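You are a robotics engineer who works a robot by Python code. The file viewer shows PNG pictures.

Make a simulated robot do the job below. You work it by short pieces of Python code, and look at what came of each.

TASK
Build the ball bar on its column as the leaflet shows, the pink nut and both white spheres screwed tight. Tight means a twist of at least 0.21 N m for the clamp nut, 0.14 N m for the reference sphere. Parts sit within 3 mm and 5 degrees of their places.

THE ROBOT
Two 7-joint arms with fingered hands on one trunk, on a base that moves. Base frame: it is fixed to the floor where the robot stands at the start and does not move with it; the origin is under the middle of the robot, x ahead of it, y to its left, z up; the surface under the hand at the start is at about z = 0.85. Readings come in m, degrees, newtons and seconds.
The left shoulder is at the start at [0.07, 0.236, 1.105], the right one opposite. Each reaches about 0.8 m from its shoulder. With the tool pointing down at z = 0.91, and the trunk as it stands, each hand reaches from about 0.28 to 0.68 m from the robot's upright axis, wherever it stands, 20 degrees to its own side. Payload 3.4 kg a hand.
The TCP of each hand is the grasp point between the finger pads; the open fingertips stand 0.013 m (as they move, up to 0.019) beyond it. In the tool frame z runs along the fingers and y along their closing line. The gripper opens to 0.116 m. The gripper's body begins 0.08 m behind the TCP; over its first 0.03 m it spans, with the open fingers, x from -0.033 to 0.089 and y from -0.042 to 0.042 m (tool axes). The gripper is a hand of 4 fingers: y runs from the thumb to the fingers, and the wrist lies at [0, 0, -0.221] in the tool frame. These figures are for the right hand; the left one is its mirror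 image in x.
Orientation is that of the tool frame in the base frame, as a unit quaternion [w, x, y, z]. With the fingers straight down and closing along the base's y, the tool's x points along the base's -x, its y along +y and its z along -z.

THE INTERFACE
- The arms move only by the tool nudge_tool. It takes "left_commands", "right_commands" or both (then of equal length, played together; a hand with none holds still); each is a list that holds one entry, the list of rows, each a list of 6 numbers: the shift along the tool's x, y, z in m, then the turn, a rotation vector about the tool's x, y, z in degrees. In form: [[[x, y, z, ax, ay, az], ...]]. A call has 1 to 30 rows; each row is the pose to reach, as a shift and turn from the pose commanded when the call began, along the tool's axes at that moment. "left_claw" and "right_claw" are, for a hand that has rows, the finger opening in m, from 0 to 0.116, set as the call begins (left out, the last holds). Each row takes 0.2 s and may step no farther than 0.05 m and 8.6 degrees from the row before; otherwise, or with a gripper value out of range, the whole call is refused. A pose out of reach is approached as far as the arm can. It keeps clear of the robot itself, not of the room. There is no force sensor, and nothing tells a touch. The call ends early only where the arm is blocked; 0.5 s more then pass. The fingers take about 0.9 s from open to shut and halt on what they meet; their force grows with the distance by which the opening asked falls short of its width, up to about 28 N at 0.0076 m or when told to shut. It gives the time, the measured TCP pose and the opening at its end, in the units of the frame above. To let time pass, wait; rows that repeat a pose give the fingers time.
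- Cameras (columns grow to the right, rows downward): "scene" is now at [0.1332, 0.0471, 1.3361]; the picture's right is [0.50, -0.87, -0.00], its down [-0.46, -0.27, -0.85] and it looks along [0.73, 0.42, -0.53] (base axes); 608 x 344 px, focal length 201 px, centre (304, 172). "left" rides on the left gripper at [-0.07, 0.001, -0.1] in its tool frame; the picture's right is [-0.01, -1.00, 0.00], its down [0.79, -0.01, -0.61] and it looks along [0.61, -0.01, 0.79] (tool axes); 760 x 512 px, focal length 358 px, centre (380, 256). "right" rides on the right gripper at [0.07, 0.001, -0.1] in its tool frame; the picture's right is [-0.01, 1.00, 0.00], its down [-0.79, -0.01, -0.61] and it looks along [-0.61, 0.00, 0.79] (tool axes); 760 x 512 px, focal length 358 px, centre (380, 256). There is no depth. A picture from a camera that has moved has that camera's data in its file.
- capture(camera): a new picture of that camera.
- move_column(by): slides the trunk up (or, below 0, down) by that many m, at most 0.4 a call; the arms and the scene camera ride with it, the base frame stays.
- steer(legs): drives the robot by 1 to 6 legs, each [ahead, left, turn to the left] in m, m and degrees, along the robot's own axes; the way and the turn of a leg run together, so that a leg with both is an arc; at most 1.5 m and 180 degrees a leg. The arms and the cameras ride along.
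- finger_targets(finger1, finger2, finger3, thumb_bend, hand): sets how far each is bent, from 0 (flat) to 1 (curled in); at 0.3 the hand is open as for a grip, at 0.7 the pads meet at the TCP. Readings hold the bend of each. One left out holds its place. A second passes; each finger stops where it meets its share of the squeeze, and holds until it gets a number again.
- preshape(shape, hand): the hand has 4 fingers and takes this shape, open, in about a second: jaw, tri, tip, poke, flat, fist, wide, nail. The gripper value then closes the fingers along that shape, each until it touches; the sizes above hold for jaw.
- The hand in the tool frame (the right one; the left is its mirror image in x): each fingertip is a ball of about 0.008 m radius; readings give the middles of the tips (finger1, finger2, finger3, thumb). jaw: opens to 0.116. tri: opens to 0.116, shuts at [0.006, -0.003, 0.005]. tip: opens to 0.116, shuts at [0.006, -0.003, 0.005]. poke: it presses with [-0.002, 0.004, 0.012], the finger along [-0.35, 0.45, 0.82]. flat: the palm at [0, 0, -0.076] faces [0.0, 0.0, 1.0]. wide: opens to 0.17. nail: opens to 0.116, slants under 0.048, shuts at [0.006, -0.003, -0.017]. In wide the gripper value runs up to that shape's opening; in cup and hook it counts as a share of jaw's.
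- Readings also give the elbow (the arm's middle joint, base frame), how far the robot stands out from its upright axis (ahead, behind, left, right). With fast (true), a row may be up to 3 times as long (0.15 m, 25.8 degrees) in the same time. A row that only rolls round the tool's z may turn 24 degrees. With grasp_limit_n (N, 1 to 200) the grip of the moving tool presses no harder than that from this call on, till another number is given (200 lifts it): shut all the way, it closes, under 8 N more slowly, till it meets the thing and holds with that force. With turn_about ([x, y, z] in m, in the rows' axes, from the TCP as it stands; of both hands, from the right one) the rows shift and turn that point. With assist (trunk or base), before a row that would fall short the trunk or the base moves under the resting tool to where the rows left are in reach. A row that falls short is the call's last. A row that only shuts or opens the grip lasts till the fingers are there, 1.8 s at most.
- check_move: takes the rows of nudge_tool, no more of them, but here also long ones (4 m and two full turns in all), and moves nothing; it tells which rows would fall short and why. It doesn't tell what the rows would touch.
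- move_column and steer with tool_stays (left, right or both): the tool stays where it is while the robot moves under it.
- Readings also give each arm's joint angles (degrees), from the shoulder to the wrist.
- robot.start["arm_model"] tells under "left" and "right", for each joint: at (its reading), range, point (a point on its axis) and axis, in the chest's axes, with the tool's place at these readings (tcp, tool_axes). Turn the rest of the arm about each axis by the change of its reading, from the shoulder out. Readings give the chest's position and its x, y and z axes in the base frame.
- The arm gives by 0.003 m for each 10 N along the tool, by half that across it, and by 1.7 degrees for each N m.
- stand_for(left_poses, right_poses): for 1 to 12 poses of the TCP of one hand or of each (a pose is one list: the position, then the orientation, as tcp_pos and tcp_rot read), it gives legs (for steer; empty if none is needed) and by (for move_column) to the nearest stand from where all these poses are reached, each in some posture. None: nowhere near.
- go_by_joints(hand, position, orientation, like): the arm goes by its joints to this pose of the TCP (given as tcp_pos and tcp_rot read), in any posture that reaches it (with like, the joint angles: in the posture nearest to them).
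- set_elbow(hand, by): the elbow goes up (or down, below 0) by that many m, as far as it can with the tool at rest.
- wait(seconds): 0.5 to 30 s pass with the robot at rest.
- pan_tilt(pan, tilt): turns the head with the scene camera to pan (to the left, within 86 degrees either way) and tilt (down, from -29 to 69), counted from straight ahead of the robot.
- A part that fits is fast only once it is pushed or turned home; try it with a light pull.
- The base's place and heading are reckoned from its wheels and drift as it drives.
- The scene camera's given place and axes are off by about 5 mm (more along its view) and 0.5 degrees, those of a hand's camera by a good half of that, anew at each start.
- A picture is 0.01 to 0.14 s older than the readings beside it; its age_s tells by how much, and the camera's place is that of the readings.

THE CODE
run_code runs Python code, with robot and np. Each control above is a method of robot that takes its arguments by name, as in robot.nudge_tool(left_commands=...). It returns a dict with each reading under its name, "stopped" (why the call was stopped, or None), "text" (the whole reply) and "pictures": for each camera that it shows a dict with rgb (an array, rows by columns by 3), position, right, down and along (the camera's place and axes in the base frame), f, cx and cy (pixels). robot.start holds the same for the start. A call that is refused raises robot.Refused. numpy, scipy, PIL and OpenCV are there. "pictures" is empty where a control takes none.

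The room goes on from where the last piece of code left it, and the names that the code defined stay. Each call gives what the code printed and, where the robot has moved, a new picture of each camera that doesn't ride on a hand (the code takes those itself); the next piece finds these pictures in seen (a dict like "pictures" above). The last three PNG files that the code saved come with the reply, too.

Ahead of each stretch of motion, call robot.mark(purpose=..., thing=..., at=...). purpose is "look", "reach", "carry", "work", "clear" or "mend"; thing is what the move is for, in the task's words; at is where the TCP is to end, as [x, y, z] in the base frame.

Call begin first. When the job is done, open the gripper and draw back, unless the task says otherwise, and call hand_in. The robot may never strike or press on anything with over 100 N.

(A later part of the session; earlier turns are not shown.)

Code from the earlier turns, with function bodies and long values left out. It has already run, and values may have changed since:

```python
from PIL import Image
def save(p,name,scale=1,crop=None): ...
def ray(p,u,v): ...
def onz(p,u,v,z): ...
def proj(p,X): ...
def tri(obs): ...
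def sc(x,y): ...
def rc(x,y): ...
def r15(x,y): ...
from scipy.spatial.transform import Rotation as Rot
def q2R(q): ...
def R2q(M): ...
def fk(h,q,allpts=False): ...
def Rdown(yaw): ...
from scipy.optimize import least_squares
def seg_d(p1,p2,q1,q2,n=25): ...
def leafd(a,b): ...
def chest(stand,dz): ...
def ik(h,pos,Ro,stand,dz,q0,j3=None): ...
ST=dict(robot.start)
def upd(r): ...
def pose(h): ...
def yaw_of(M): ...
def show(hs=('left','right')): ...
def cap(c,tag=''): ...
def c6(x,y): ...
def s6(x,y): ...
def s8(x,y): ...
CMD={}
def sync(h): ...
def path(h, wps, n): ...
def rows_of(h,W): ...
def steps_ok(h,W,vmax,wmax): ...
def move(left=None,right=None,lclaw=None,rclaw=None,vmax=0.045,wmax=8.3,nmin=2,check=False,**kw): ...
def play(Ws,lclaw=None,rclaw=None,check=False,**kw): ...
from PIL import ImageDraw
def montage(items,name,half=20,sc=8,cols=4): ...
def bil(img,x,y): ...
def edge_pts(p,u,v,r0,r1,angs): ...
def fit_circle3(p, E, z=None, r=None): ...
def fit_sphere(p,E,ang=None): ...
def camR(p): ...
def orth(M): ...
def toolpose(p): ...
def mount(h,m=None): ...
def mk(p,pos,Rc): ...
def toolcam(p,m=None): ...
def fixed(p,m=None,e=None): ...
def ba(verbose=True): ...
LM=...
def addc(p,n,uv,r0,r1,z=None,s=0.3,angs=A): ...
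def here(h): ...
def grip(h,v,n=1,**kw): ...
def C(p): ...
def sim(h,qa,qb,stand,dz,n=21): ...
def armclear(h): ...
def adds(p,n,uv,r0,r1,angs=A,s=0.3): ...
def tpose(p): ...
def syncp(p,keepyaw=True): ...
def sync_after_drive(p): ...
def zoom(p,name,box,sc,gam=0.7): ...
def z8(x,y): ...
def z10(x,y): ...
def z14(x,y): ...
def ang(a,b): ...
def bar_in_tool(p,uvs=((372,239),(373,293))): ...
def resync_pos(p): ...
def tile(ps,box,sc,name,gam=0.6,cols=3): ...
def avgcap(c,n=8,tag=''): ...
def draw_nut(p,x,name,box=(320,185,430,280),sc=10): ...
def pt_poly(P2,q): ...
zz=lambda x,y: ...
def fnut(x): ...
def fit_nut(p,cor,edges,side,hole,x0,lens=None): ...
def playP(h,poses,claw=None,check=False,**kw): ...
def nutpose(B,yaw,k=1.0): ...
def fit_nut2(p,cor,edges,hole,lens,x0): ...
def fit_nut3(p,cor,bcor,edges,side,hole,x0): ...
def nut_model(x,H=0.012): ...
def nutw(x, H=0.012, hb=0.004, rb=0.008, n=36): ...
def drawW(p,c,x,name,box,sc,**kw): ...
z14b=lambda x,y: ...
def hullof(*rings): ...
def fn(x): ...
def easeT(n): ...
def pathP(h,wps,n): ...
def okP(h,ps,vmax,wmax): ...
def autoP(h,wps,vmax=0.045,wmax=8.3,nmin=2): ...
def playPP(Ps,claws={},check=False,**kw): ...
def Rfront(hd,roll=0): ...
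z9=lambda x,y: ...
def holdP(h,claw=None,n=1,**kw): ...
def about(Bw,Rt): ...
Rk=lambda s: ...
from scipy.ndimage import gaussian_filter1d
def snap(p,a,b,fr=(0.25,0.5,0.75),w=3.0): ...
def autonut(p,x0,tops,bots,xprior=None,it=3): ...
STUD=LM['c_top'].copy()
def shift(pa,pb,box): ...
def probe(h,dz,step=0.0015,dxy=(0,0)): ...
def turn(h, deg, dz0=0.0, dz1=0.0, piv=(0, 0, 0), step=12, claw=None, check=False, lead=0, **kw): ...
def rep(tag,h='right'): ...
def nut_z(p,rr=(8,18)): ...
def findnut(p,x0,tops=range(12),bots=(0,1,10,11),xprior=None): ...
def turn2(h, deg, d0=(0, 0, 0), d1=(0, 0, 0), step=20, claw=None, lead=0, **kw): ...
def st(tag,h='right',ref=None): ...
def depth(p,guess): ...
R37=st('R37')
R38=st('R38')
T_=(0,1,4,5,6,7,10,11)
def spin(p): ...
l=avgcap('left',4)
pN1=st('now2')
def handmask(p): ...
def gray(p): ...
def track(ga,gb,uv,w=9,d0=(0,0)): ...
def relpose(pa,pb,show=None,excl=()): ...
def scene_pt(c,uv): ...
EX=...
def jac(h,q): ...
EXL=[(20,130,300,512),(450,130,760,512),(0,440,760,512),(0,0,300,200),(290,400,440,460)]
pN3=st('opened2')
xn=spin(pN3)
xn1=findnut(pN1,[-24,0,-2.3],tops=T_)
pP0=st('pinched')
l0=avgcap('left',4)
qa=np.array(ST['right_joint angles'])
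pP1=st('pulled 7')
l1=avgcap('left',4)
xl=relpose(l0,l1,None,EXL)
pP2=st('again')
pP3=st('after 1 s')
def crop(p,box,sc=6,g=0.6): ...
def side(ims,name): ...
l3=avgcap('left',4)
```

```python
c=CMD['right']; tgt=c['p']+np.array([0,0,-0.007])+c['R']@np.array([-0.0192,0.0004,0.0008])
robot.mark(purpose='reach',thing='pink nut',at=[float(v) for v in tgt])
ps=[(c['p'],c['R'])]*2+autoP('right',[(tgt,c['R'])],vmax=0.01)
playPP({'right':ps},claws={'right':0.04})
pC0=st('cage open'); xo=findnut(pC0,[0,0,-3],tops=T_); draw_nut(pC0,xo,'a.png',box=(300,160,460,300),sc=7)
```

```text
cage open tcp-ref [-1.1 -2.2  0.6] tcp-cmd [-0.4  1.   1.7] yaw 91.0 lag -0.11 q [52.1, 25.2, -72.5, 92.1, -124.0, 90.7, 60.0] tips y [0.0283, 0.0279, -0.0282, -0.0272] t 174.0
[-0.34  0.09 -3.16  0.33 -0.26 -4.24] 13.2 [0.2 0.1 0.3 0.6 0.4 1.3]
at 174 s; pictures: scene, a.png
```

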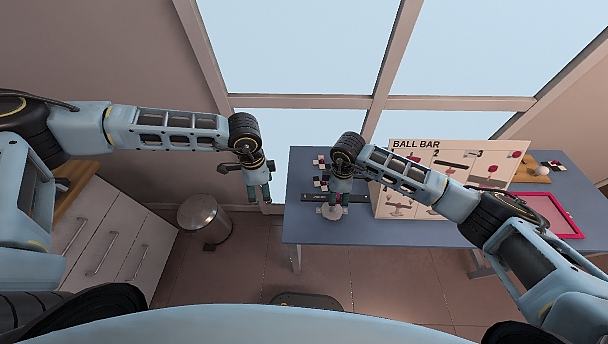

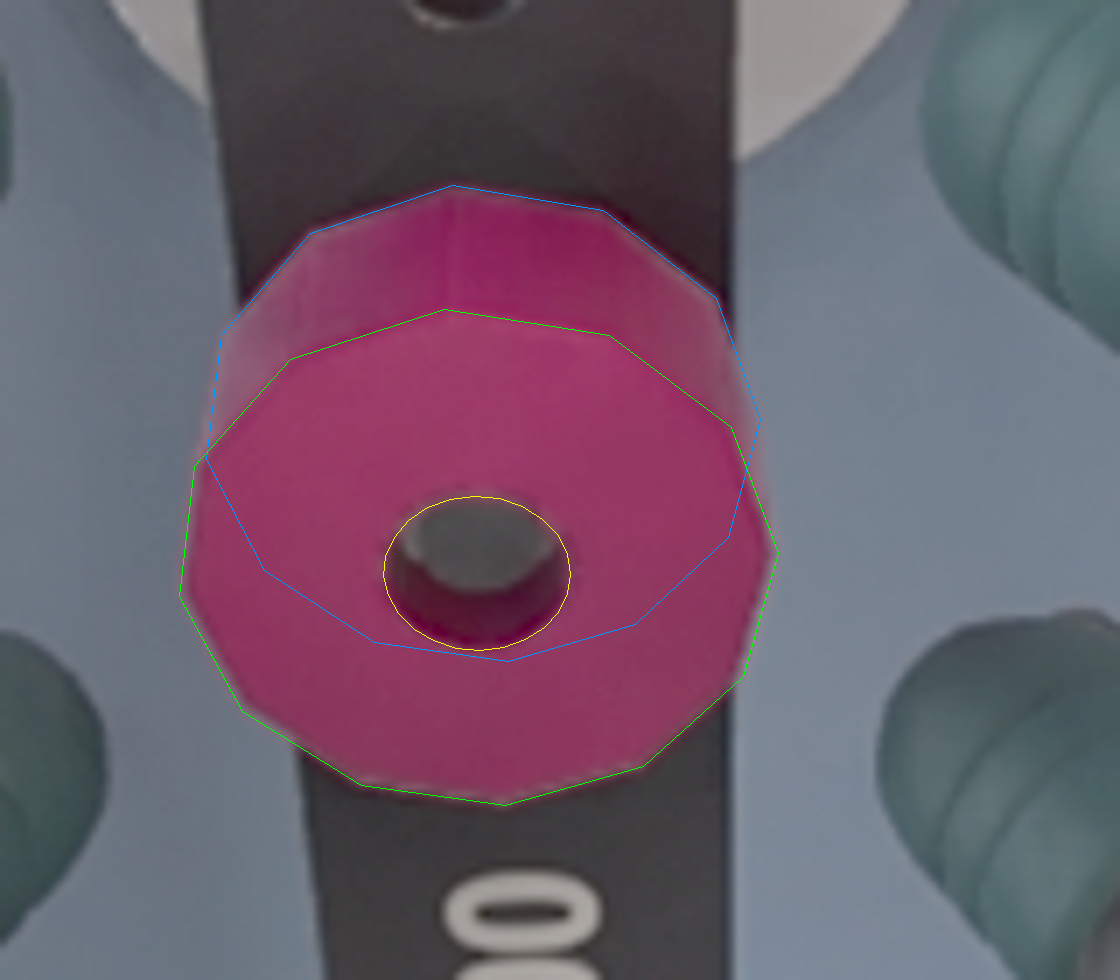

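```python
robot.mark(purpose='work',thing='pink nut',at=[float(v) for v in CMD['right']['p']])
holdP('right',0.0,n=1)
pC1=st('caged'); l0=avgcap('left',4); print(ST['right_fingertips'],ST['right_bend'])
EX2=[(100,140,660,340),(0,330,280,512),(470,330,760,512),(0,445,760,512),(585,10,760,260),(220,280,340,380),(420,280,500,380)]
x=relpose(pC0,pC1,None,EX2)
probe('right',0.007,step=0.002)
pC2=st('cage pulled 7'); l1=avgcap('left',4); print(ST['right_fingertips'])
x=relpose(pC1,pC2,'a.png',EX2)
xl=relpose(l0,l1,None,EXL); print(toolpose(l)[1]@xl[:3],toolpose(l)[1]@xl[3:])
side([crop(q,(280,140,470,330),4) for q in (pC1,pC2)],'b.png')
```

```text
caged tcp-ref [-1.1  0.4  0.2] tcp-cmd [-0.5  3.6  1.4] yaw 91.0 lag -0.02 q [52.1, 25.1, -72.5, 92.1, -124.0, 90.6, 60.1] tips y [0.0024, 0.0039, -0.0023, -0.0026] t 176.4
[[0.019, 0.0024, 0.0039], [-0.019, 0.0039, 0.0044], [-0.0186, -0.0023, 0.0022], [0.0196, -0.0026, 0.0035]] [0.72, 0.72, 0.73, 0.71]
tool shift mm [-1.66 -0.19 -0.15] turn deg [ 0.016 -0.064 -0.023] sd [0.028 0.018 0.029 0.006 0.009 0.005] inliers 22 / 31
cage pulled 7 tcp-ref [0.  0.  3.6] tcp-cmd [ 0.7  3.3 -2.2] yaw 91.0 lag 0.00 q [52.3, 25.1, -72.3, 92.5, -123.7, 91.1, 60.3] tips y [0.0024, 0.0039, -0.0023, -0.0018] t 177.7
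[[0.019, 0.0024, 0.0039], [-0.019, 0.0039, 0.0044], [-0.0186, -0.0023, 0.0022], [0.02, -0.0018, 0.0031]]
tool shift mm [-0.09 -0.08 -2.71] turn deg [-0.083  0.053 -0.005] sd [0.024 0.017 0.026 0.005 0.008 0.004] inliers 25 / 30
tool shift mm [ 0.38 -0.32 -0.04] turn deg [-0.014 -0.014  0.013] sd [0.093 0.036 0.069 0.003 0.006 0.008] inliers 48 / 64
[ 0.3843 -0.3223  0.0382] [ 0.0112  0.0163 -0.0127]
at 178 s; pictures: scene, a.png, b.png
```

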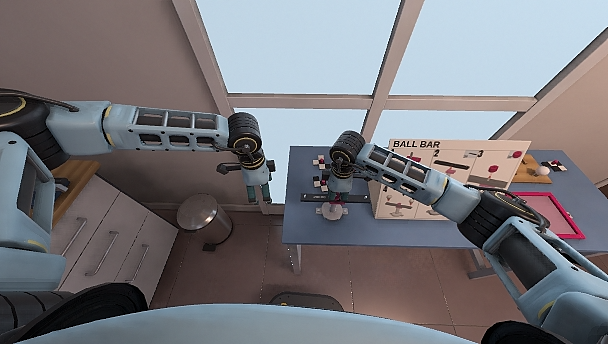

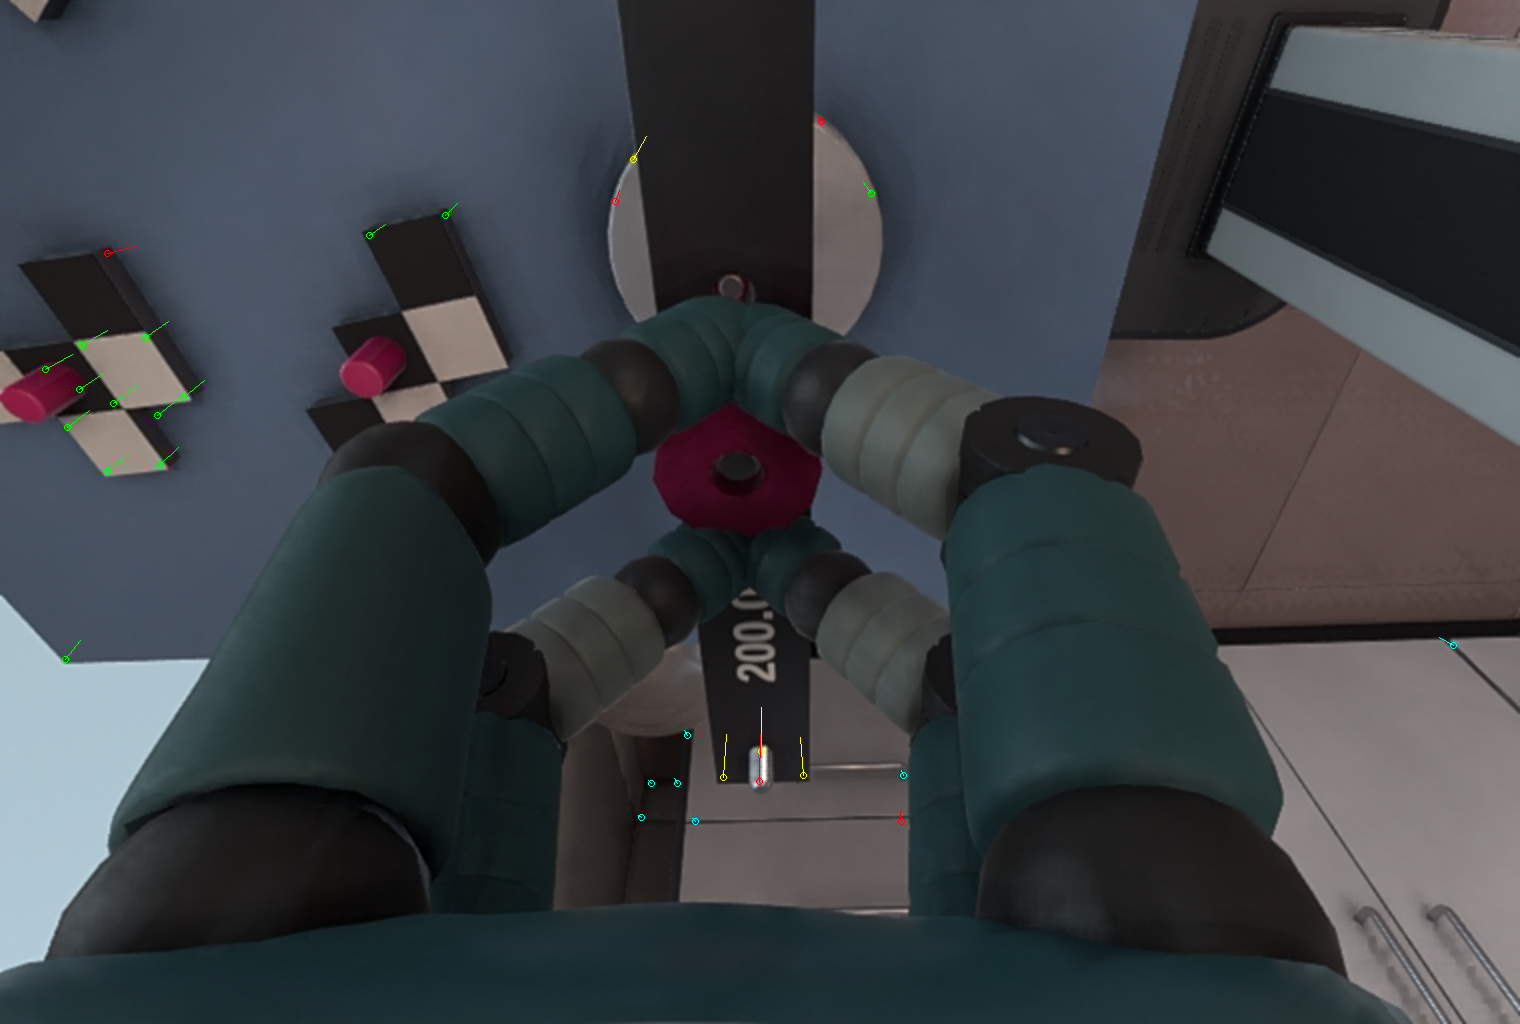

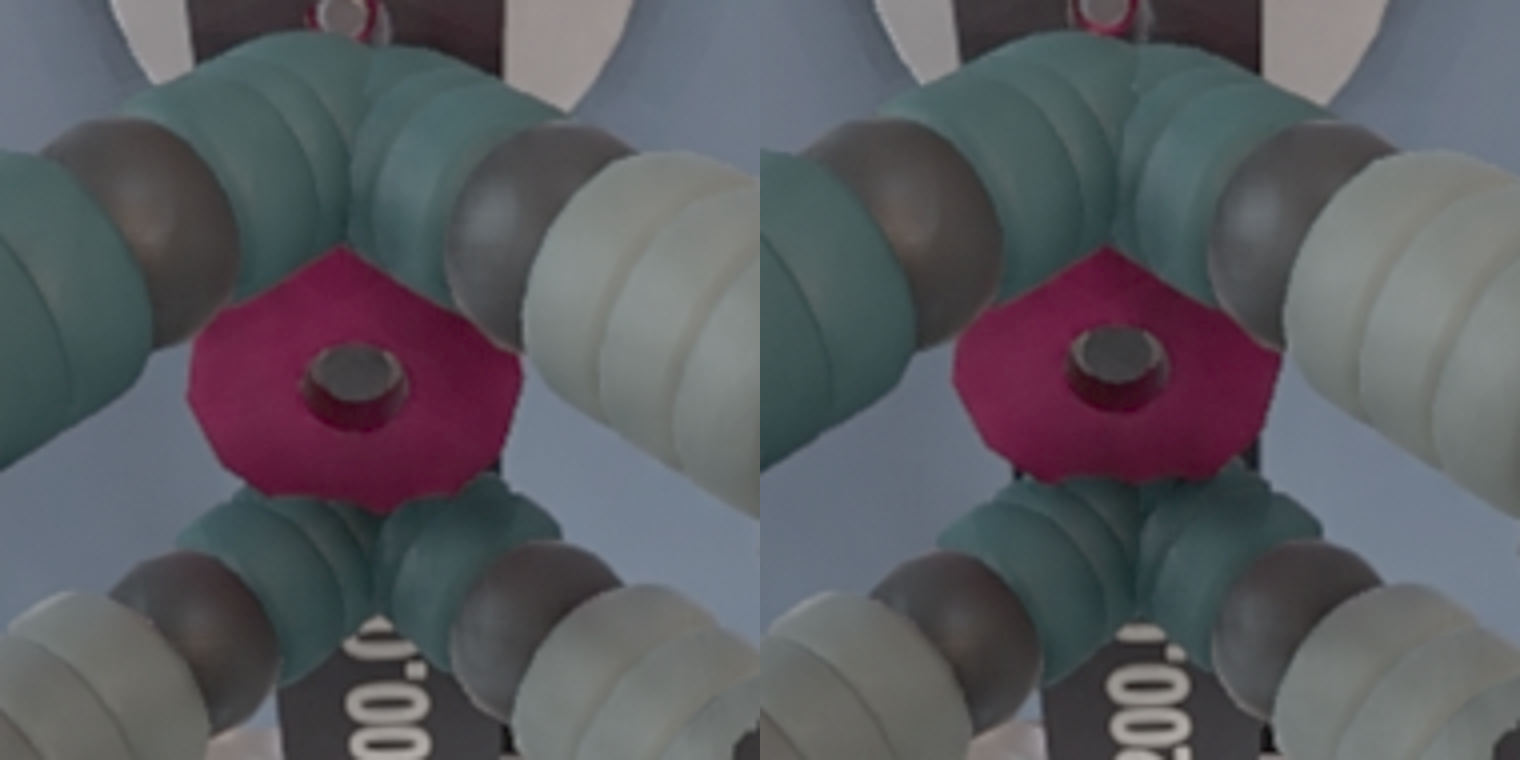

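```python
c=CMD['right']; tgt=c['p']+np.array([0,0,-0.007])+c['R']@np.array([-0.002,0,0])
robot.mark(purpose='work',thing='pink nut',at=[float(v) for v in tgt])
playPP({'right':autoP('right',[(tgt,c['R'])],vmax=0.004)})
r=upd(robot.finger_targets(finger1=0.745,finger2=0.745,finger3=0.745,thumb_bend=0.745,hand='right'))
print(r['text'][:300])
pD0=st('curled'); print(ST['right_fingertips'],ST['right_bend'])
x=relpose(pC1,pD0,None,EX2)
side([crop(q,(280,140,470,330),4) for q in (pC1,pD0)],'b.png')
```

```text
clock: 179.8
left_tcp_pos: [0.4931, 0.9989, 1.046]
left_tcp_rot: [0.001, 0.765, -0.644, -0.001]
left_finger_gap: 0.0594
left_shape: jaw
left_bend: [0.5, 0.5, 0.49, 0.5]
left_fingertips: [[-0.0189, 0.0381, 0.0045], [0.0191, 0.0373, 0.0037], [0.0187, -0.0386, 0.0049], [-0.0192, -0.0385, 0.0052]]
left_
curled tcp-ref [-2.4 -0.4  1.2] tcp-cmd [-1.7  0.9  2.4] yaw 91.0 lag -0.05 q [52.2, 24.6, -72.6, 91.7, -124.1, 90.8, 60.3] tips y [0.0018, 0.003, -0.0029, -0.0056] t 179.8
[[0.0192, 0.0018, -0.0002], [-0.0188, 0.003, 0.0005], [-0.0192, -0.0029, 0.0013], [0.0172, -0.0056, 0.0021]] [0.74, 0.73, 0.73, 0.72]
tool shift mm [ 0.17  0.99 -0.1 ] turn deg [ 0.072  0.134 -0.027] sd [0.032 0.024 0.038 0.007 0.008 0.006] inliers 24 / 30
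at 180 s; pictures: scene, b.png
```

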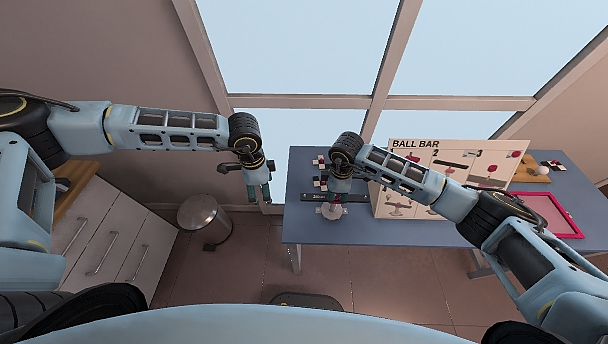

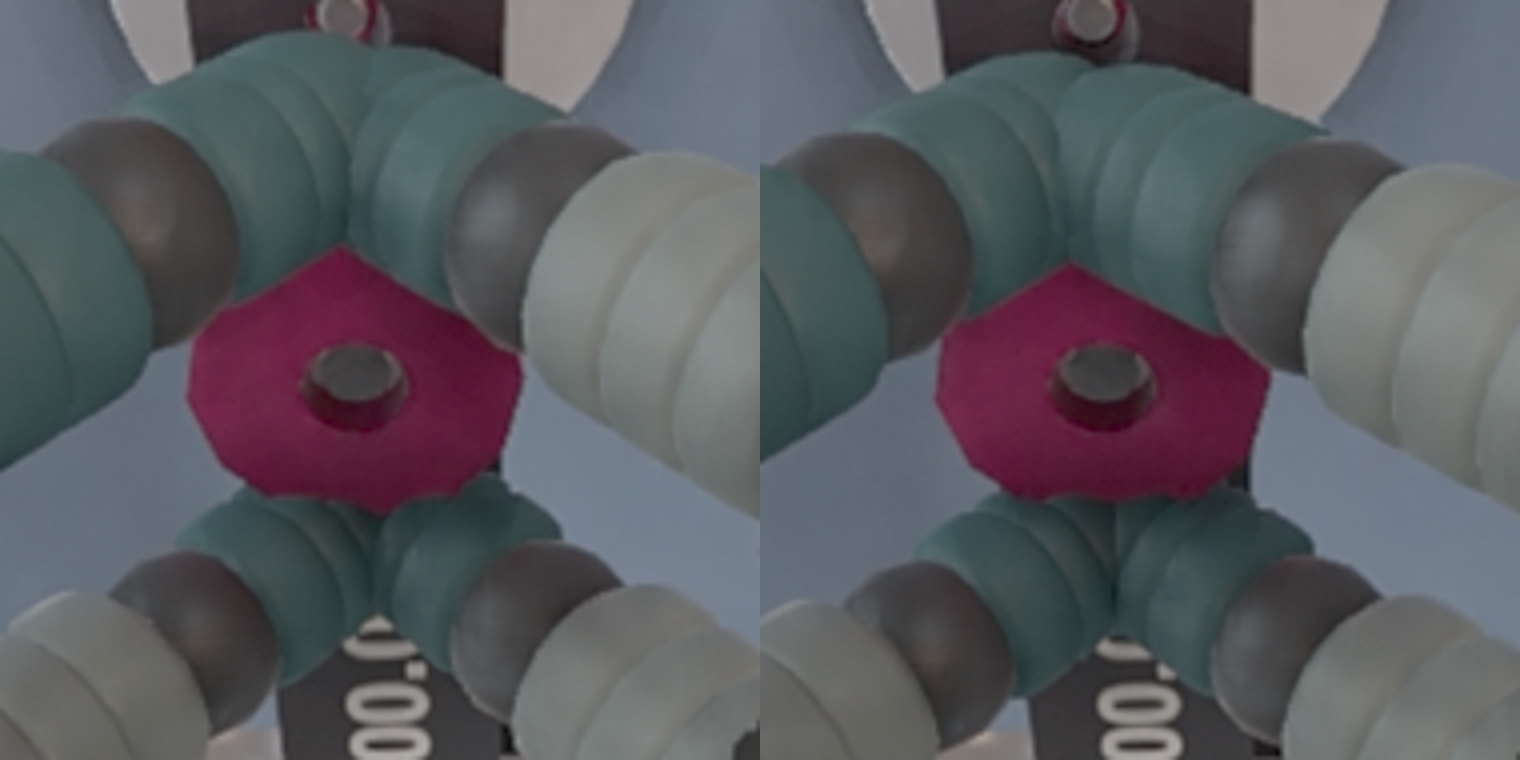

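```python
print({k:np.round(LM[k],4) for k in LM if k.startswith('c_b')})
c=CMD['right']; yp=15.0
hd=np.array([np.cos(np.radians(yp)),np.sin(np.radians(yp)),0.])   # fingers lean toward this way
axis=np.cross([0,0,-1.],hd); Rt=Rot.from_rotvec(axis*np.radians(15)).as_matrix()
R1=Rt@c['R']; print('tool z',R1[:,2])
piv=np.array([0,0,0.0009]); Pc=c['p']+c['R']@piv+np.array([0,0,-0.001])
p1=Pc-R1@piv
psT=autoP('right',[(p1,R1)],vmax=0.01,wmax=6.0)
Rz=lambda a:Rot.from_euler('z',a,degrees=True).as_matrix()
playPP({'right':psT+[(p1,R1@Rz(a)) for a in np.arange(8,113,8)]},check=True)
print(ST.get("right joints allow a turn about the tool's z of"))
```

```text
{'c_base': array([0.5279, 0.7779, 0.9512]), 'c_b1': array([0.5209, 0.6638, 0.962 ]), 'c_b2': array([0.5462, 0.6647, 0.9619]), 'c_b3': array([0.5093, 0.8915, 0.962 ]), 'c_b4': array([0.5344, 0.893 , 0.962 ])}
tool z [ 0.25    0.067  -0.9659]
18 rows: every row is in reach
[130.0, -240.0]
at 180 s; pictures: scene
```

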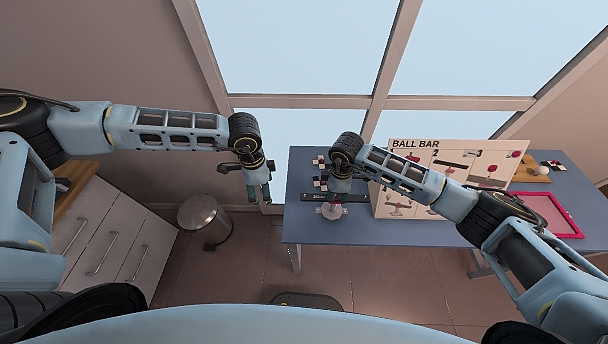

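```python
c=CMD['right']; yp=8.0
hd=np.array([np.cos(np.radians(yp)),np.sin(np.radians(yp)),0.])
axis=np.cross([0,0,-1.],hd); Rt=Rot.from_rotvec(axis*np.radians(18)).as_matrix()
R1=Rt@c['R']; piv=np.array([0,0,0.0009]); Pc=c['p']+c['R']@piv+np.array([0,0,-0.0015]); p1=Pc-R1@piv
robot.mark(purpose='work',thing='pink nut',at=[float(v) for v in p1])
playPP({'right':autoP('right',[(p1,R1)],vmax=0.01,wmax=6.0)})
pE0=st('leaned'); print(ST['right_fingertips'],ST['right_bend'],ST.get("right joints allow a turn about the tool's z of"))
tp,Rm=tpose(pE0)
print('tips in room rel. stud',[np.round((tp+Rm@np.array(t)-STUD)*1000,1) for t in ST['right_fingertips']])
Image.fromarray(pE0['rgb']).resize((1140,768),Image.BICUBIC).save('a.png')
l4=avgcap('left',4); side([crop(q,(300,360,460,460),5) for q in (l0,l4)],'b.png')
```

```text
leaned tcp-ref [-3.  -0.8  1. ] tcp-cmd [-2.   0.5  3.7] yaw 91.3 lag -0.21 q [47.8, 32.5, -76.6, 107.5, -142.4, 81.9, 70.7] tips y [0.0033, 0.003, -0.0029, -0.0043] t 181.5
[[0.0195, 0.0033, 0.0007], [-0.0188, 0.003, 0.0005], [-0.0188, -0.0029, 0.0024], [0.0188, -0.0043, 0.0027]] [0.73, 0.73, 0.73, 0.72] [120.0, -280.0]
tips in room rel. stud [array([ -5.5, -20.3,  -1.5]), array([-6.1, 18. ,  0.3]), array([ 0.1, 18.1,  0.3]), array([  2.3, -19.4,  -1. ])]
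at 181 s; pictures: scene, a.png, b.png
```

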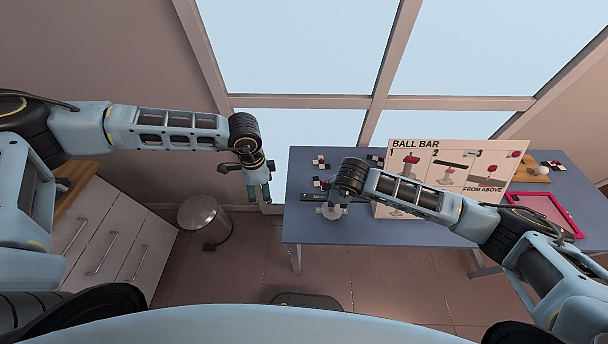

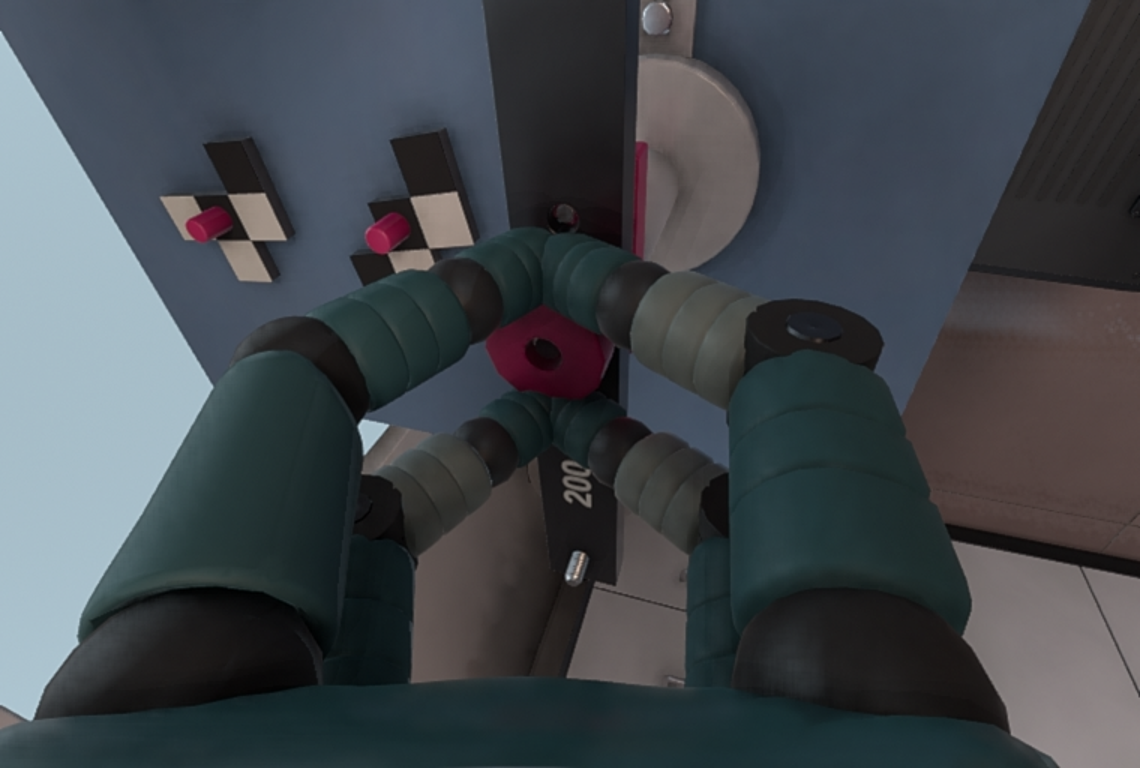

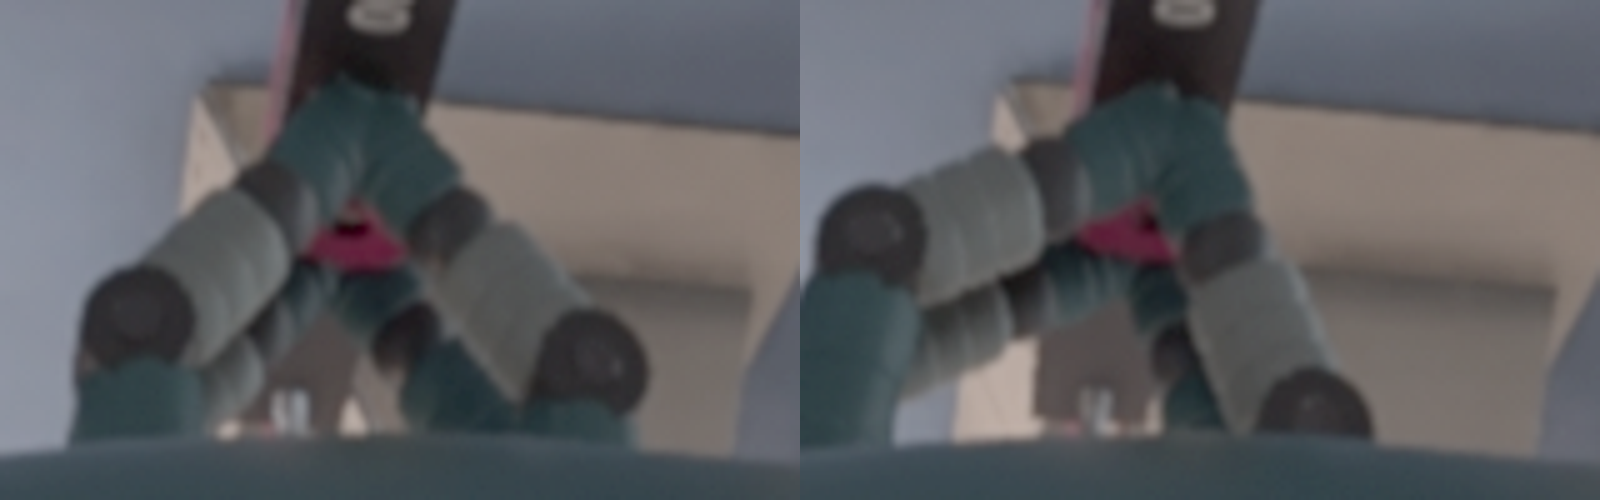

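```python
d=(0.001,0,-0.001)
turn2('right',108,d0=d,d1=d,step=23.5,lead=1)
pE1=cap('right','nipped'); pE1a=st('nipped'); print(ST['right_fingertips'],ST['right_bend'])
tp,Rm=tpose(pE1a)
print('tips in room rel. stud',[np.round((tp+Rm@np.array(t)-STUD)*1000,1) for t in ST['right_fingertips']])
print('rot err tool',np.round(np.degrees(Rot.from_matrix(CMD['right']['R'].T@Rm).as_rotvec()),2))
Image.fromarray(pE1a['rgb']).resize((1140,768),Image.BICUBIC).save('a.png')
l5=avgcap('left',4); side([crop(q,(300,360,460,460),5) for q in (l4,l5)],'b.png')
```

```text
nipped tcp-ref [  6. -13.   5.] tcp-cmd [  6.  -11.8   8.7] yaw -16.7 lag -0.81 q [25.5, 23.3, -51.2, 108.2, -159.7, 91.9, 159.6] tips y [-0.0081, 0.0048, -0.0059, -0.0123] t 183.7
[[0.0188, -0.0081, -0.0064], [-0.0187, 0.0048, 0.0028], [-0.0187, -0.0059, 0.0019], [0.0105, -0.0123, 0.0057]] [0.8, 0.72, 0.72, 0.69]
tips in room rel. stud [array([-15.3, -15.6,   4.2]), array([ 25.2, -13.7,   8.7]), array([ 22.1, -24. ,   8.2]), array([ -4.8, -21.6,  -5.2])]
rot err tool [ 0.21 -1.56 -0.83]
at 184 s; pictures: scene, a.png, b.png
```

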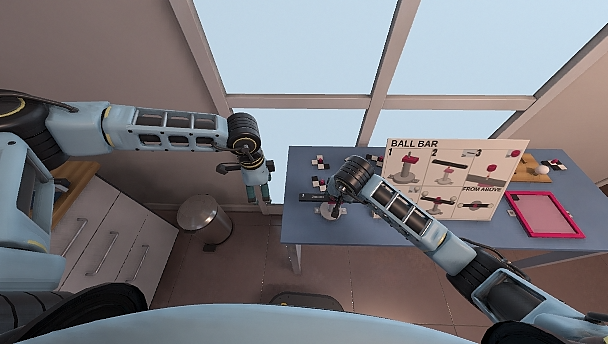

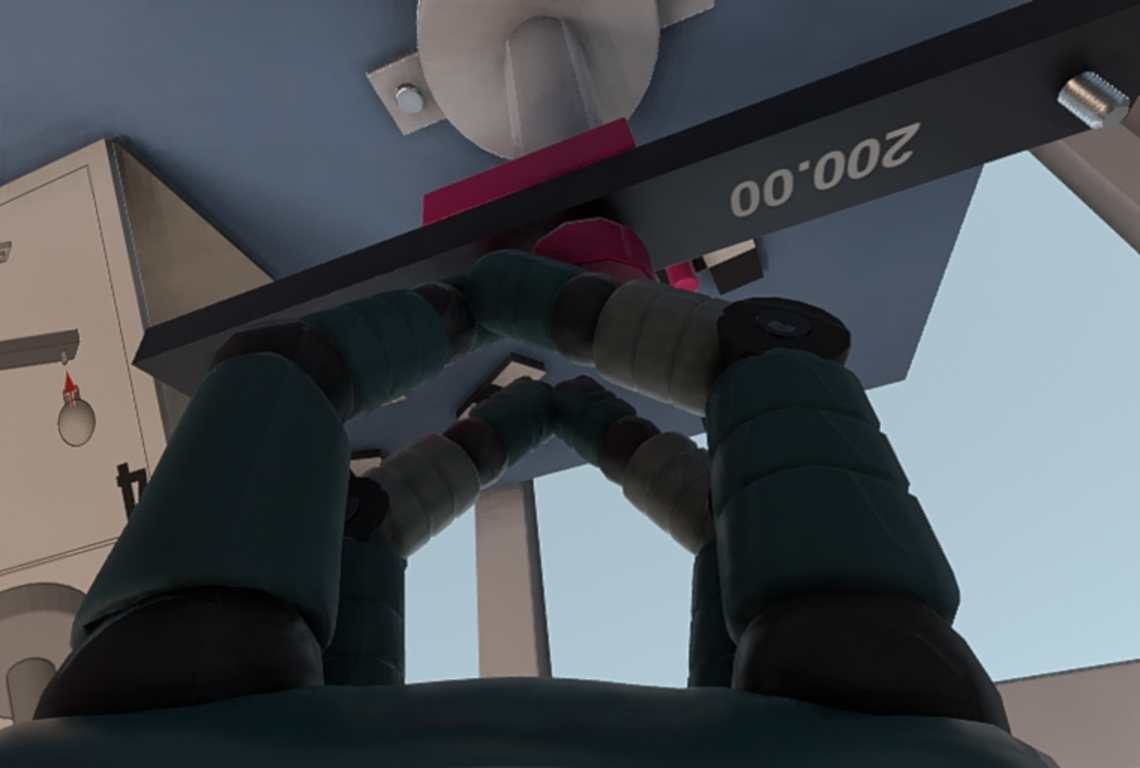

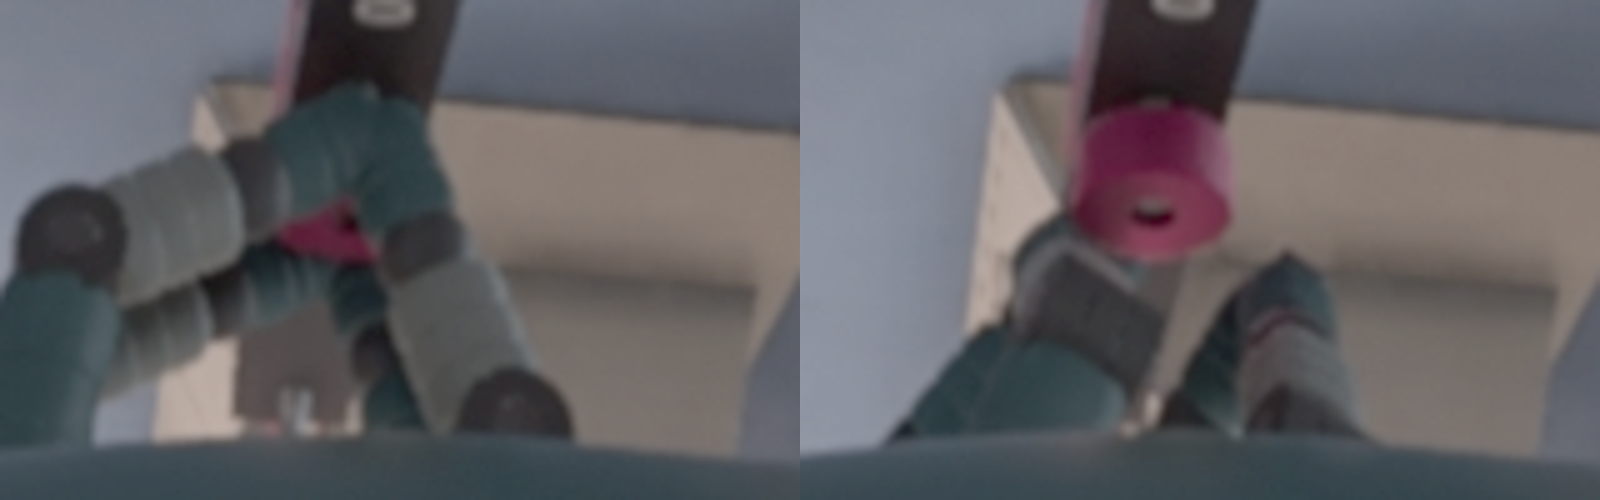

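```python
c=CMD['right']; dd=np.array([0.0078,-0.0143,0.008]); tgt=c['p']+dd
robot.mark(purpose='mend',thing='pink nut',at=[float(v) for v in tgt])
playPP({'right':autoP('right',[(tgt,c['R'])],vmax=0.006)})
upd(robot.wait(seconds=0.5))
pE2=st('eased'); print(ST['right_fingertips'],ST['right_bend'])
tp,Rm=tpose(pE2)
print('tips in room rel. stud',[np.round((tp+Rm@np.array(t)-STUD)*1000,1) for t in ST['right_fingertips']])
print('rot err tool',np.round(np.degrees(Rot.from_matrix(CMD['right']['R'].T@Rm).as_rotvec()),2))
EX3=[(40,160,660,512)]
x=relpose(pE1a,pE2,'a.png',EX3); print('base',Rm@x[:3],Rm@x[3:])
l6=avgcap('left',4); xl=relpose(l5,l6,None,EXL); print('trunk',toolpose(l)[1]@xl[:3],toolpose(l)[1]@xl[3:])
side([crop(q,(300,360,460,460),5) for q in (l5,l6)],'b.png')
```

```text
eased tcp-ref [  5.8 -13.6   8.4] tcp-cmd [-2.1  2.   4.1] yaw -18.1 lag 0.17 q [25.7, 24.0, -49.3, 108.0, -156.7, 92.2, 158.8] tips y [-0.0029, 0.0048, -0.0059, -0.0097] t 185.9
[[0.0188, -0.0029, -0.006], [-0.0187, 0.0048, 0.0028], [-0.0187, -0.0059, 0.0019], [0.0181, -0.0097, 0.0052]] [0.78, 0.72, 0.72, 0.7]
tips in room rel. stud [array([-14. , -11.1,   8.5]), array([ 25. , -14.4,  11.6]), array([ 21.8, -24.7,  11. ]), array([-11.8, -17.3,  -2.9])]
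rot err tool [-0.01  0.09 -0.16]
tool shift mm [-1.49 -0.9  -3.81] turn deg [-0.206  1.688  0.85 ] sd [0.029 0.031 0.039 0.015 0.025 0.015] inliers 26 / 55
base [-0.046  -1.4635  3.9235] [ 0.9013  1.5868 -0.532 ]
tool shift mm [-3.65  0.73 -0.17] turn deg [ 0.035  0.2   -0.079] sd [0.123 0.055 0.077 0.005 0.007 0.013] inliers 27 / 52
trunk [-1.3543  3.468   0.1705] [-0.1907 -0.0691  0.08  ]
at 186 s; pictures: scene, a.png, b.png
```

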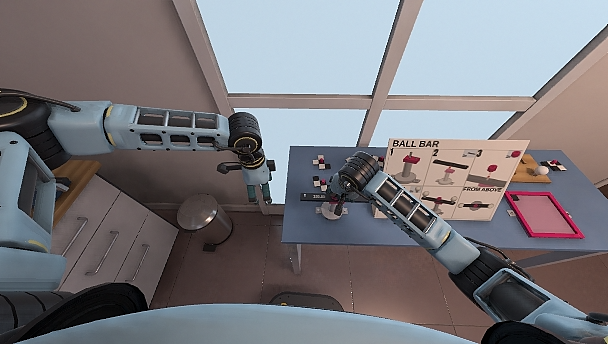

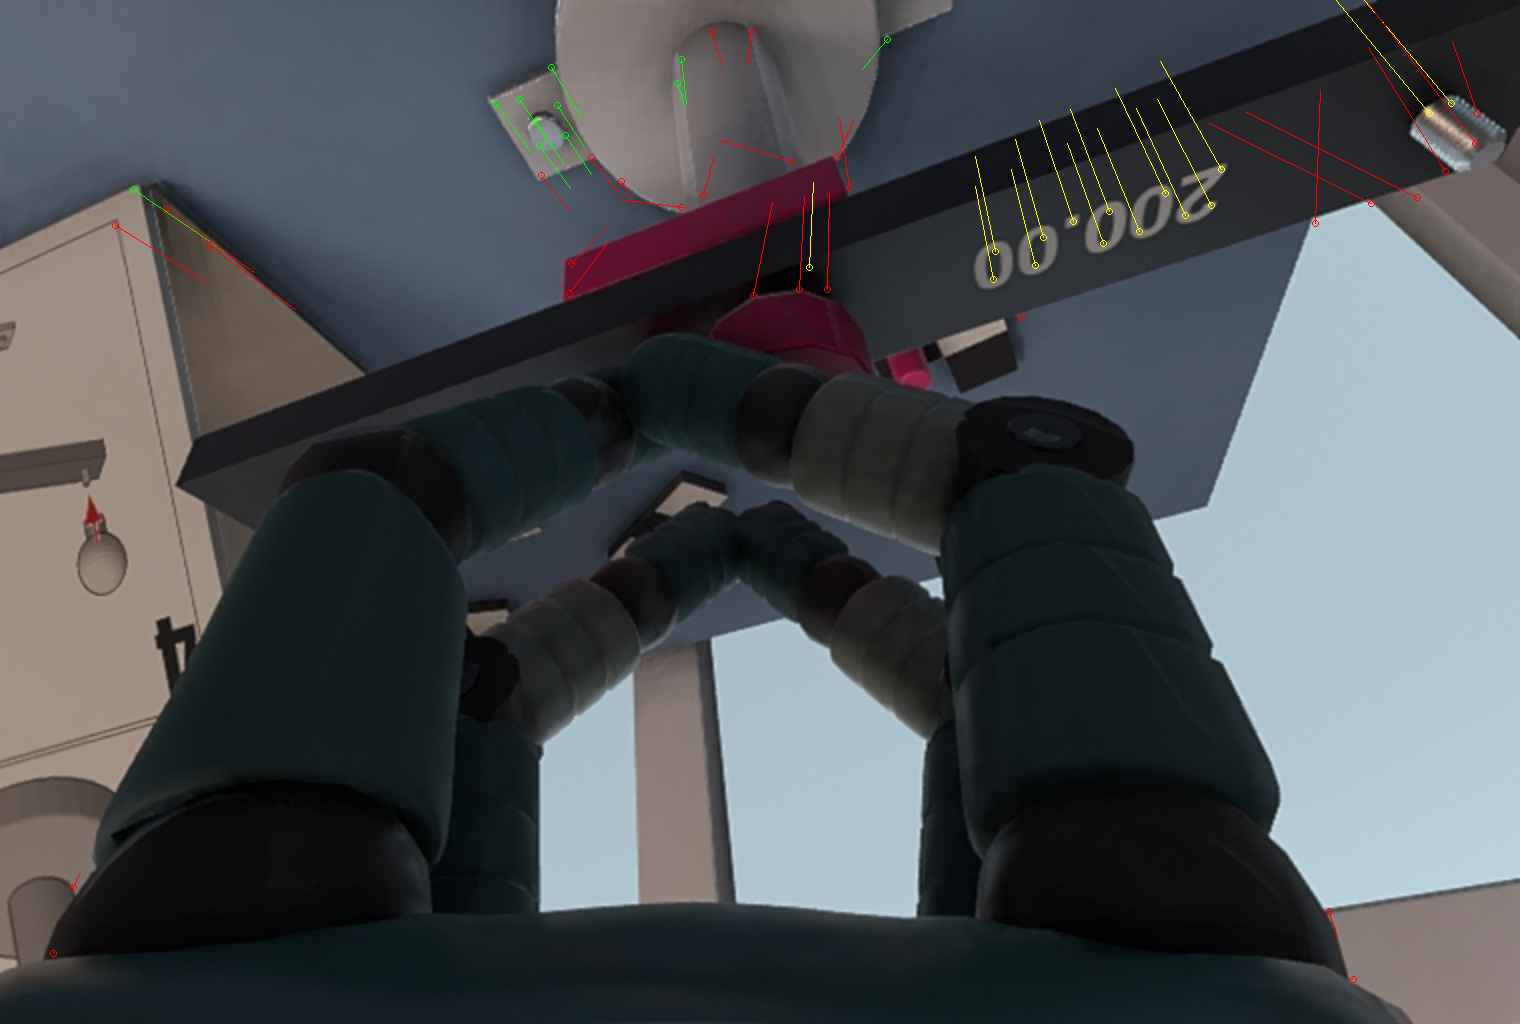

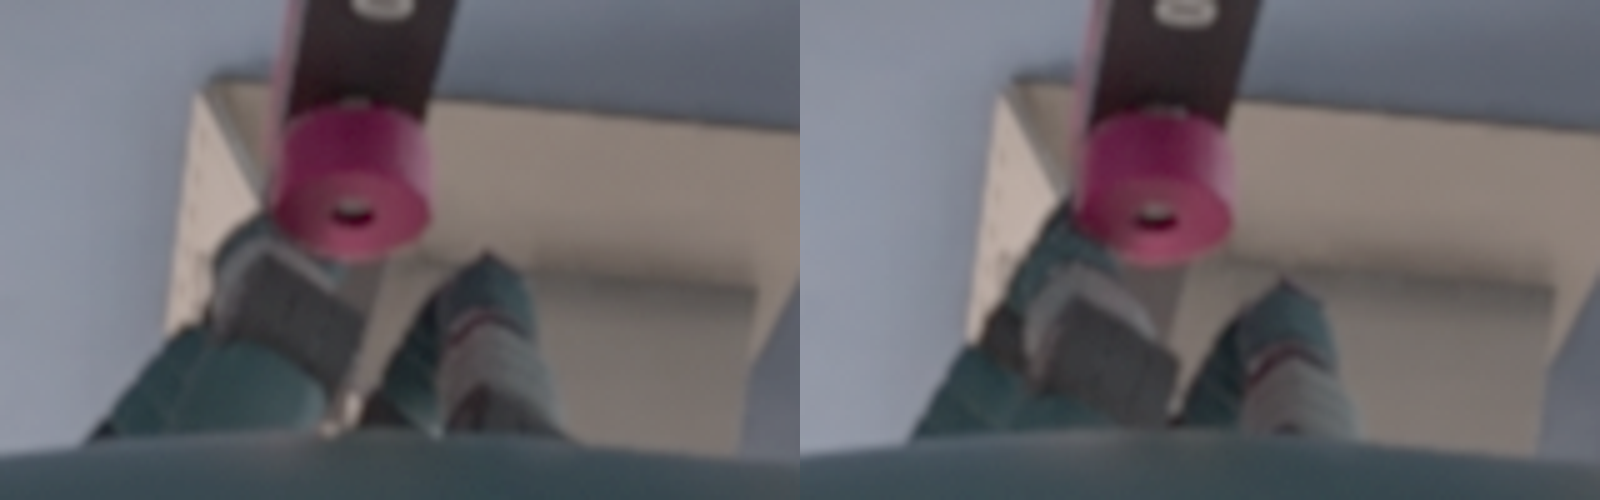

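```python
c=CMD['right']; tgt=c['p']+np.array([-0.001,-0.002,0.013])
robot.mark(purpose='mend',thing='pink nut',at=[float(v) for v in tgt])
playPP({'right':autoP('right',[(tgt,c['R'])],vmax=0.01)})
def Rlean(yaw,alpha,az):
    hd=np.array([np.cos(np.radians(az)),np.sin(np.radians(az)),0.])
    return Rot.from_rotvec(np.cross([0,0,-1.],hd)*np.radians(alpha)).as_matrix()@Rdown(yaw)
R2=Rlean(24,14,3)
p2=np.array([STUD[0]+0.001,STUD[1]-0.001,0.9742-0.003+0.008])-R2@np.array([0,0,0.0035])
ps=autoP('right',[((CMD['right']['p']+p2)/2+[0,0,0.005],Rlean(3,16,5)),(p2,R2)],vmax=0.01)
playPP({'right':ps},claws={'right':0.04})
pF0=st('over nut'); print(ST['right_fingertips'])
Image.fromarray(pF0['rgb']).resize((1140,768),Image.BICUBIC).save('a.png')
print(CMD['right'])
```

```text
over nut tcp-ref [0.4 0.8 6.6] tcp-cmd [0.2 1.9 0.6] yaw 24.6 lag -0.21 q [37.7, 26.3, -62.1, 105.2, -146.9, 91.9, 127.8] tips y [0.0275, 0.0285, -0.0274, -0.0281] t 188.5
[[0.0187, 0.0275, 0.0052], [-0.0197, 0.0285, 0.0047], [-0.0192, -0.0274, 0.0052], [0.0176, -0.0281, 0.0052]]
{'p': array([0.5281, 0.7769, 0.9826]), 'R': array([[-0.8859, -0.3961,  0.2416],
       [-0.4053,  0.9141,  0.0127],
       [-0.2259, -0.0867, -0.9703]]), 'yaw': 24.58451969002025}
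at 189 s; pictures: scene, a.png
```

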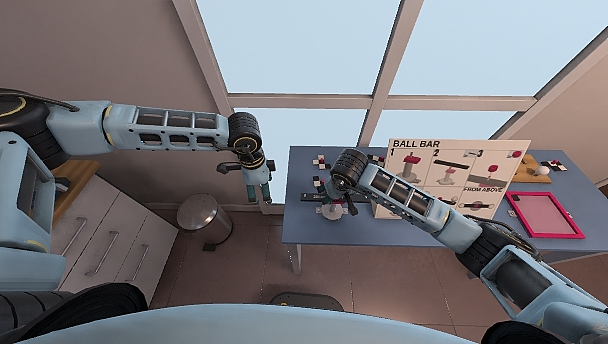

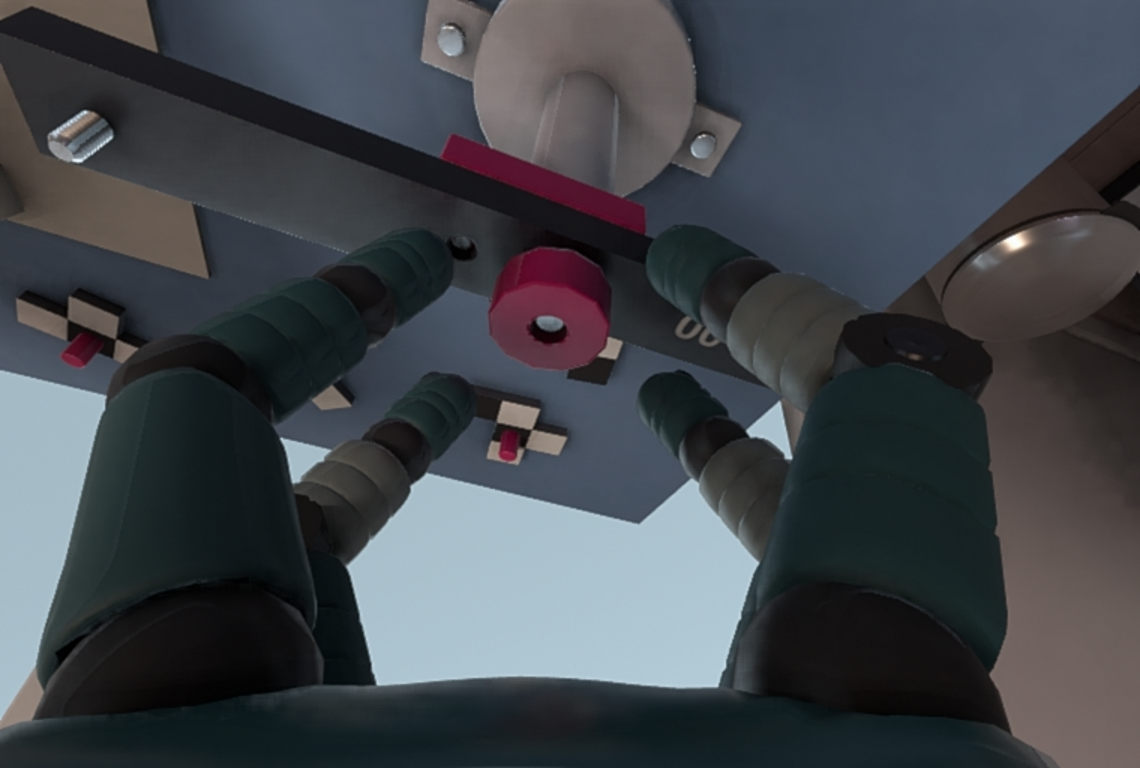

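```python
from scipy.ndimage import map_coordinates as mc
def finespin(p,ztop=0.9795,name=None,half=88):
    c=fixed(p); a=p.get('rgbf',p['rgb']).astype(float); k=a[...,0]-a[...,1]
    # centre from the pink blob near the expected place
    ctr=np.array([STUD[0],STUD[1],ztop]); away=np.arctan2(*(ctr-c['position'])[[1,0]])
    th=away+np.radians(np.arange(-half,half+.1,1.0)); rr=np.arange(0.009,0.0195,0.00005)
    for it in range(3):
        R=[]
        for t in th:
            X=ctr+np.outer(rr,[np.cos(t),np.sin(t),0]); d=X-c['position']; al=d@c['along']
            u=c['cx']+c['f']*(d@c['right'])/al-0.5; v=c['cy']+c['f']*(d@c['down'])/al-0.5
            pr=mc(k,[v,u],order=3); g=-np.gradient(gaussian_filter1d(pr,3)); i=np.argmax(g); s=slice(max(i-12,0),i+13); w=np.clip(g[s]-0.3*g[i],0,None)
            R.append((w*rr[s]).sum()/w.sum())
        R=np.array(R); A_=np.c_[np.cos(th),np.sin(th)]; s=least_squares(lambda x:(A_@x-(R-0.0137)*1000),[0,0],loss='cauchy',f_scale=0.3).x
        if it<2: ctr[:2]+=s/1000
    B=np.c_[np.ones(len(th)),np.cos(th),np.sin(th),np.cos(2*th),np.sin(2*th),np.cos(12*th),np.sin(12*th)]
    s=least_squares(lambda x:B@x-R*1000,np.linalg.lstsq(B,R*1000,rcond=None)[0],loss='cauchy',f_scale=0.15); x=s.x
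    ph=np.degrees(np.arctan2(x[6],x[5]))/12%30; amp=np.hypot(x[5],x[6]); sd=np.median(np.abs(s.fun))*1.5
    print(p['tag'],'vertex at %.2f deg'%ph,'amp %.3f'%amp,'res %.3f'%sd,'ctr',np.round((ctr-STUD)[:2]*1000,1))
    return ph
from scipy.ndimage import gaussian_filter1d
for q in (R37,R38,pN3,pC0,pF0): finespin(q)
```

```text
R37 vertex at 5.18 deg amp 0.180 res 0.073 ctr [-1.6 -1.2]
R38 vertex at 4.55 deg amp 0.181 res 0.049 ctr [-1.1 -2.4]
opened2 vertex at 4.13 deg amp 0.161 res 0.051 ctr [-1.  -1.6]
cage open vertex at 4.03 deg amp 0.172 res 0.061 ctr [-1.2 -1.4]
over nut vertex at 5.08 deg amp 0.163 res 0.058 ctr [-2.8 -1.7]
at 189 s; pictures: none, as the robot has not moved
```

```python
def draw_tips(p,tips,name,box=(250,130,510,310),sc=5,r=0.0078):
    t=toolcam(p); im=crop(p,box,sc); d=ImageDraw.Draw(im)
    for X in tips:
        X=np.array(X); v=X-t['position']; L=np.linalg.norm(v); v/=L; e1=np.cross(v,[0,1,0]); e1/=np.linalg.norm(e1); e2=np.cross(v,e1)
        d.line([tuple((proj(t,X+r*(np.cos(a)*e1+np.sin(a)*e2))-box[:2])*sc) for a in np.radians(np.arange(0,361,10))],fill=(255,255,0))
    return im
tp_=[[0.019,0.028,0.005],[-0.019,0.028,0.005],[-0.019,-0.028,0.005],[0.019,-0.028,0.005]]
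draw_tips(pF0,tp_,'a.png').save('a.png')
tp,Rm=tpose(pF0); up=Rm.T@np.array([0,0,-1.]); print('room down in tool',up)
rv=np.degrees(np.cross([0,0,1.],up)); x0=np.r_[Rm.T@(np.array([STUD[0]-0.001,STUD[1]-0.001,0.979])-tp)*1000]
print(x0,rv)
best=None
for sp in range(-15,15,5):
    xx=autonut(pF0,np.r_[x0,rv[:2],sp],tops=list(range(12)),bots=[0,1,10,11]); 
xn=xx
```

```text
room down in tool [0.2323 0.0876 0.9687]
[ 2.9193 -0.7719  3.6979] [-5.0207 13.3116  0.    ]
[ 3.25 -0.73  4.29 -5.73 15.78 -9.97] 38.0 [0.2 0.1 0.4 0.5 0.3 1.5]
[  3.23  -0.78   4.39  -6.09  15.5  -10.85] 43.2 [0.2 0.1 0.4 0.6 0.4 1.6]
[ 3.25 -0.74  4.29 -5.7  15.76 -9.93] 37.7 [0.2 0.1 0.4 0.5 0.3 1.5]
[  3.28  -0.77   4.3   -6.11  15.51 -10.61] 37.7 [0.2 0.1 0.4 0.5 0.4 1.5]
[ 3.42 -0.81  4.09 -5.39 15.68 11.85] 52.7 [0.2 0.1 0.4 0.6 0.4 1.6]
[ 3.05 -0.79  4.66 -5.36 15.63 20.38] 44.7 [0.2 0.1 0.4 0.5 0.4 1.5]
at 189 s; pictures: a.png
```

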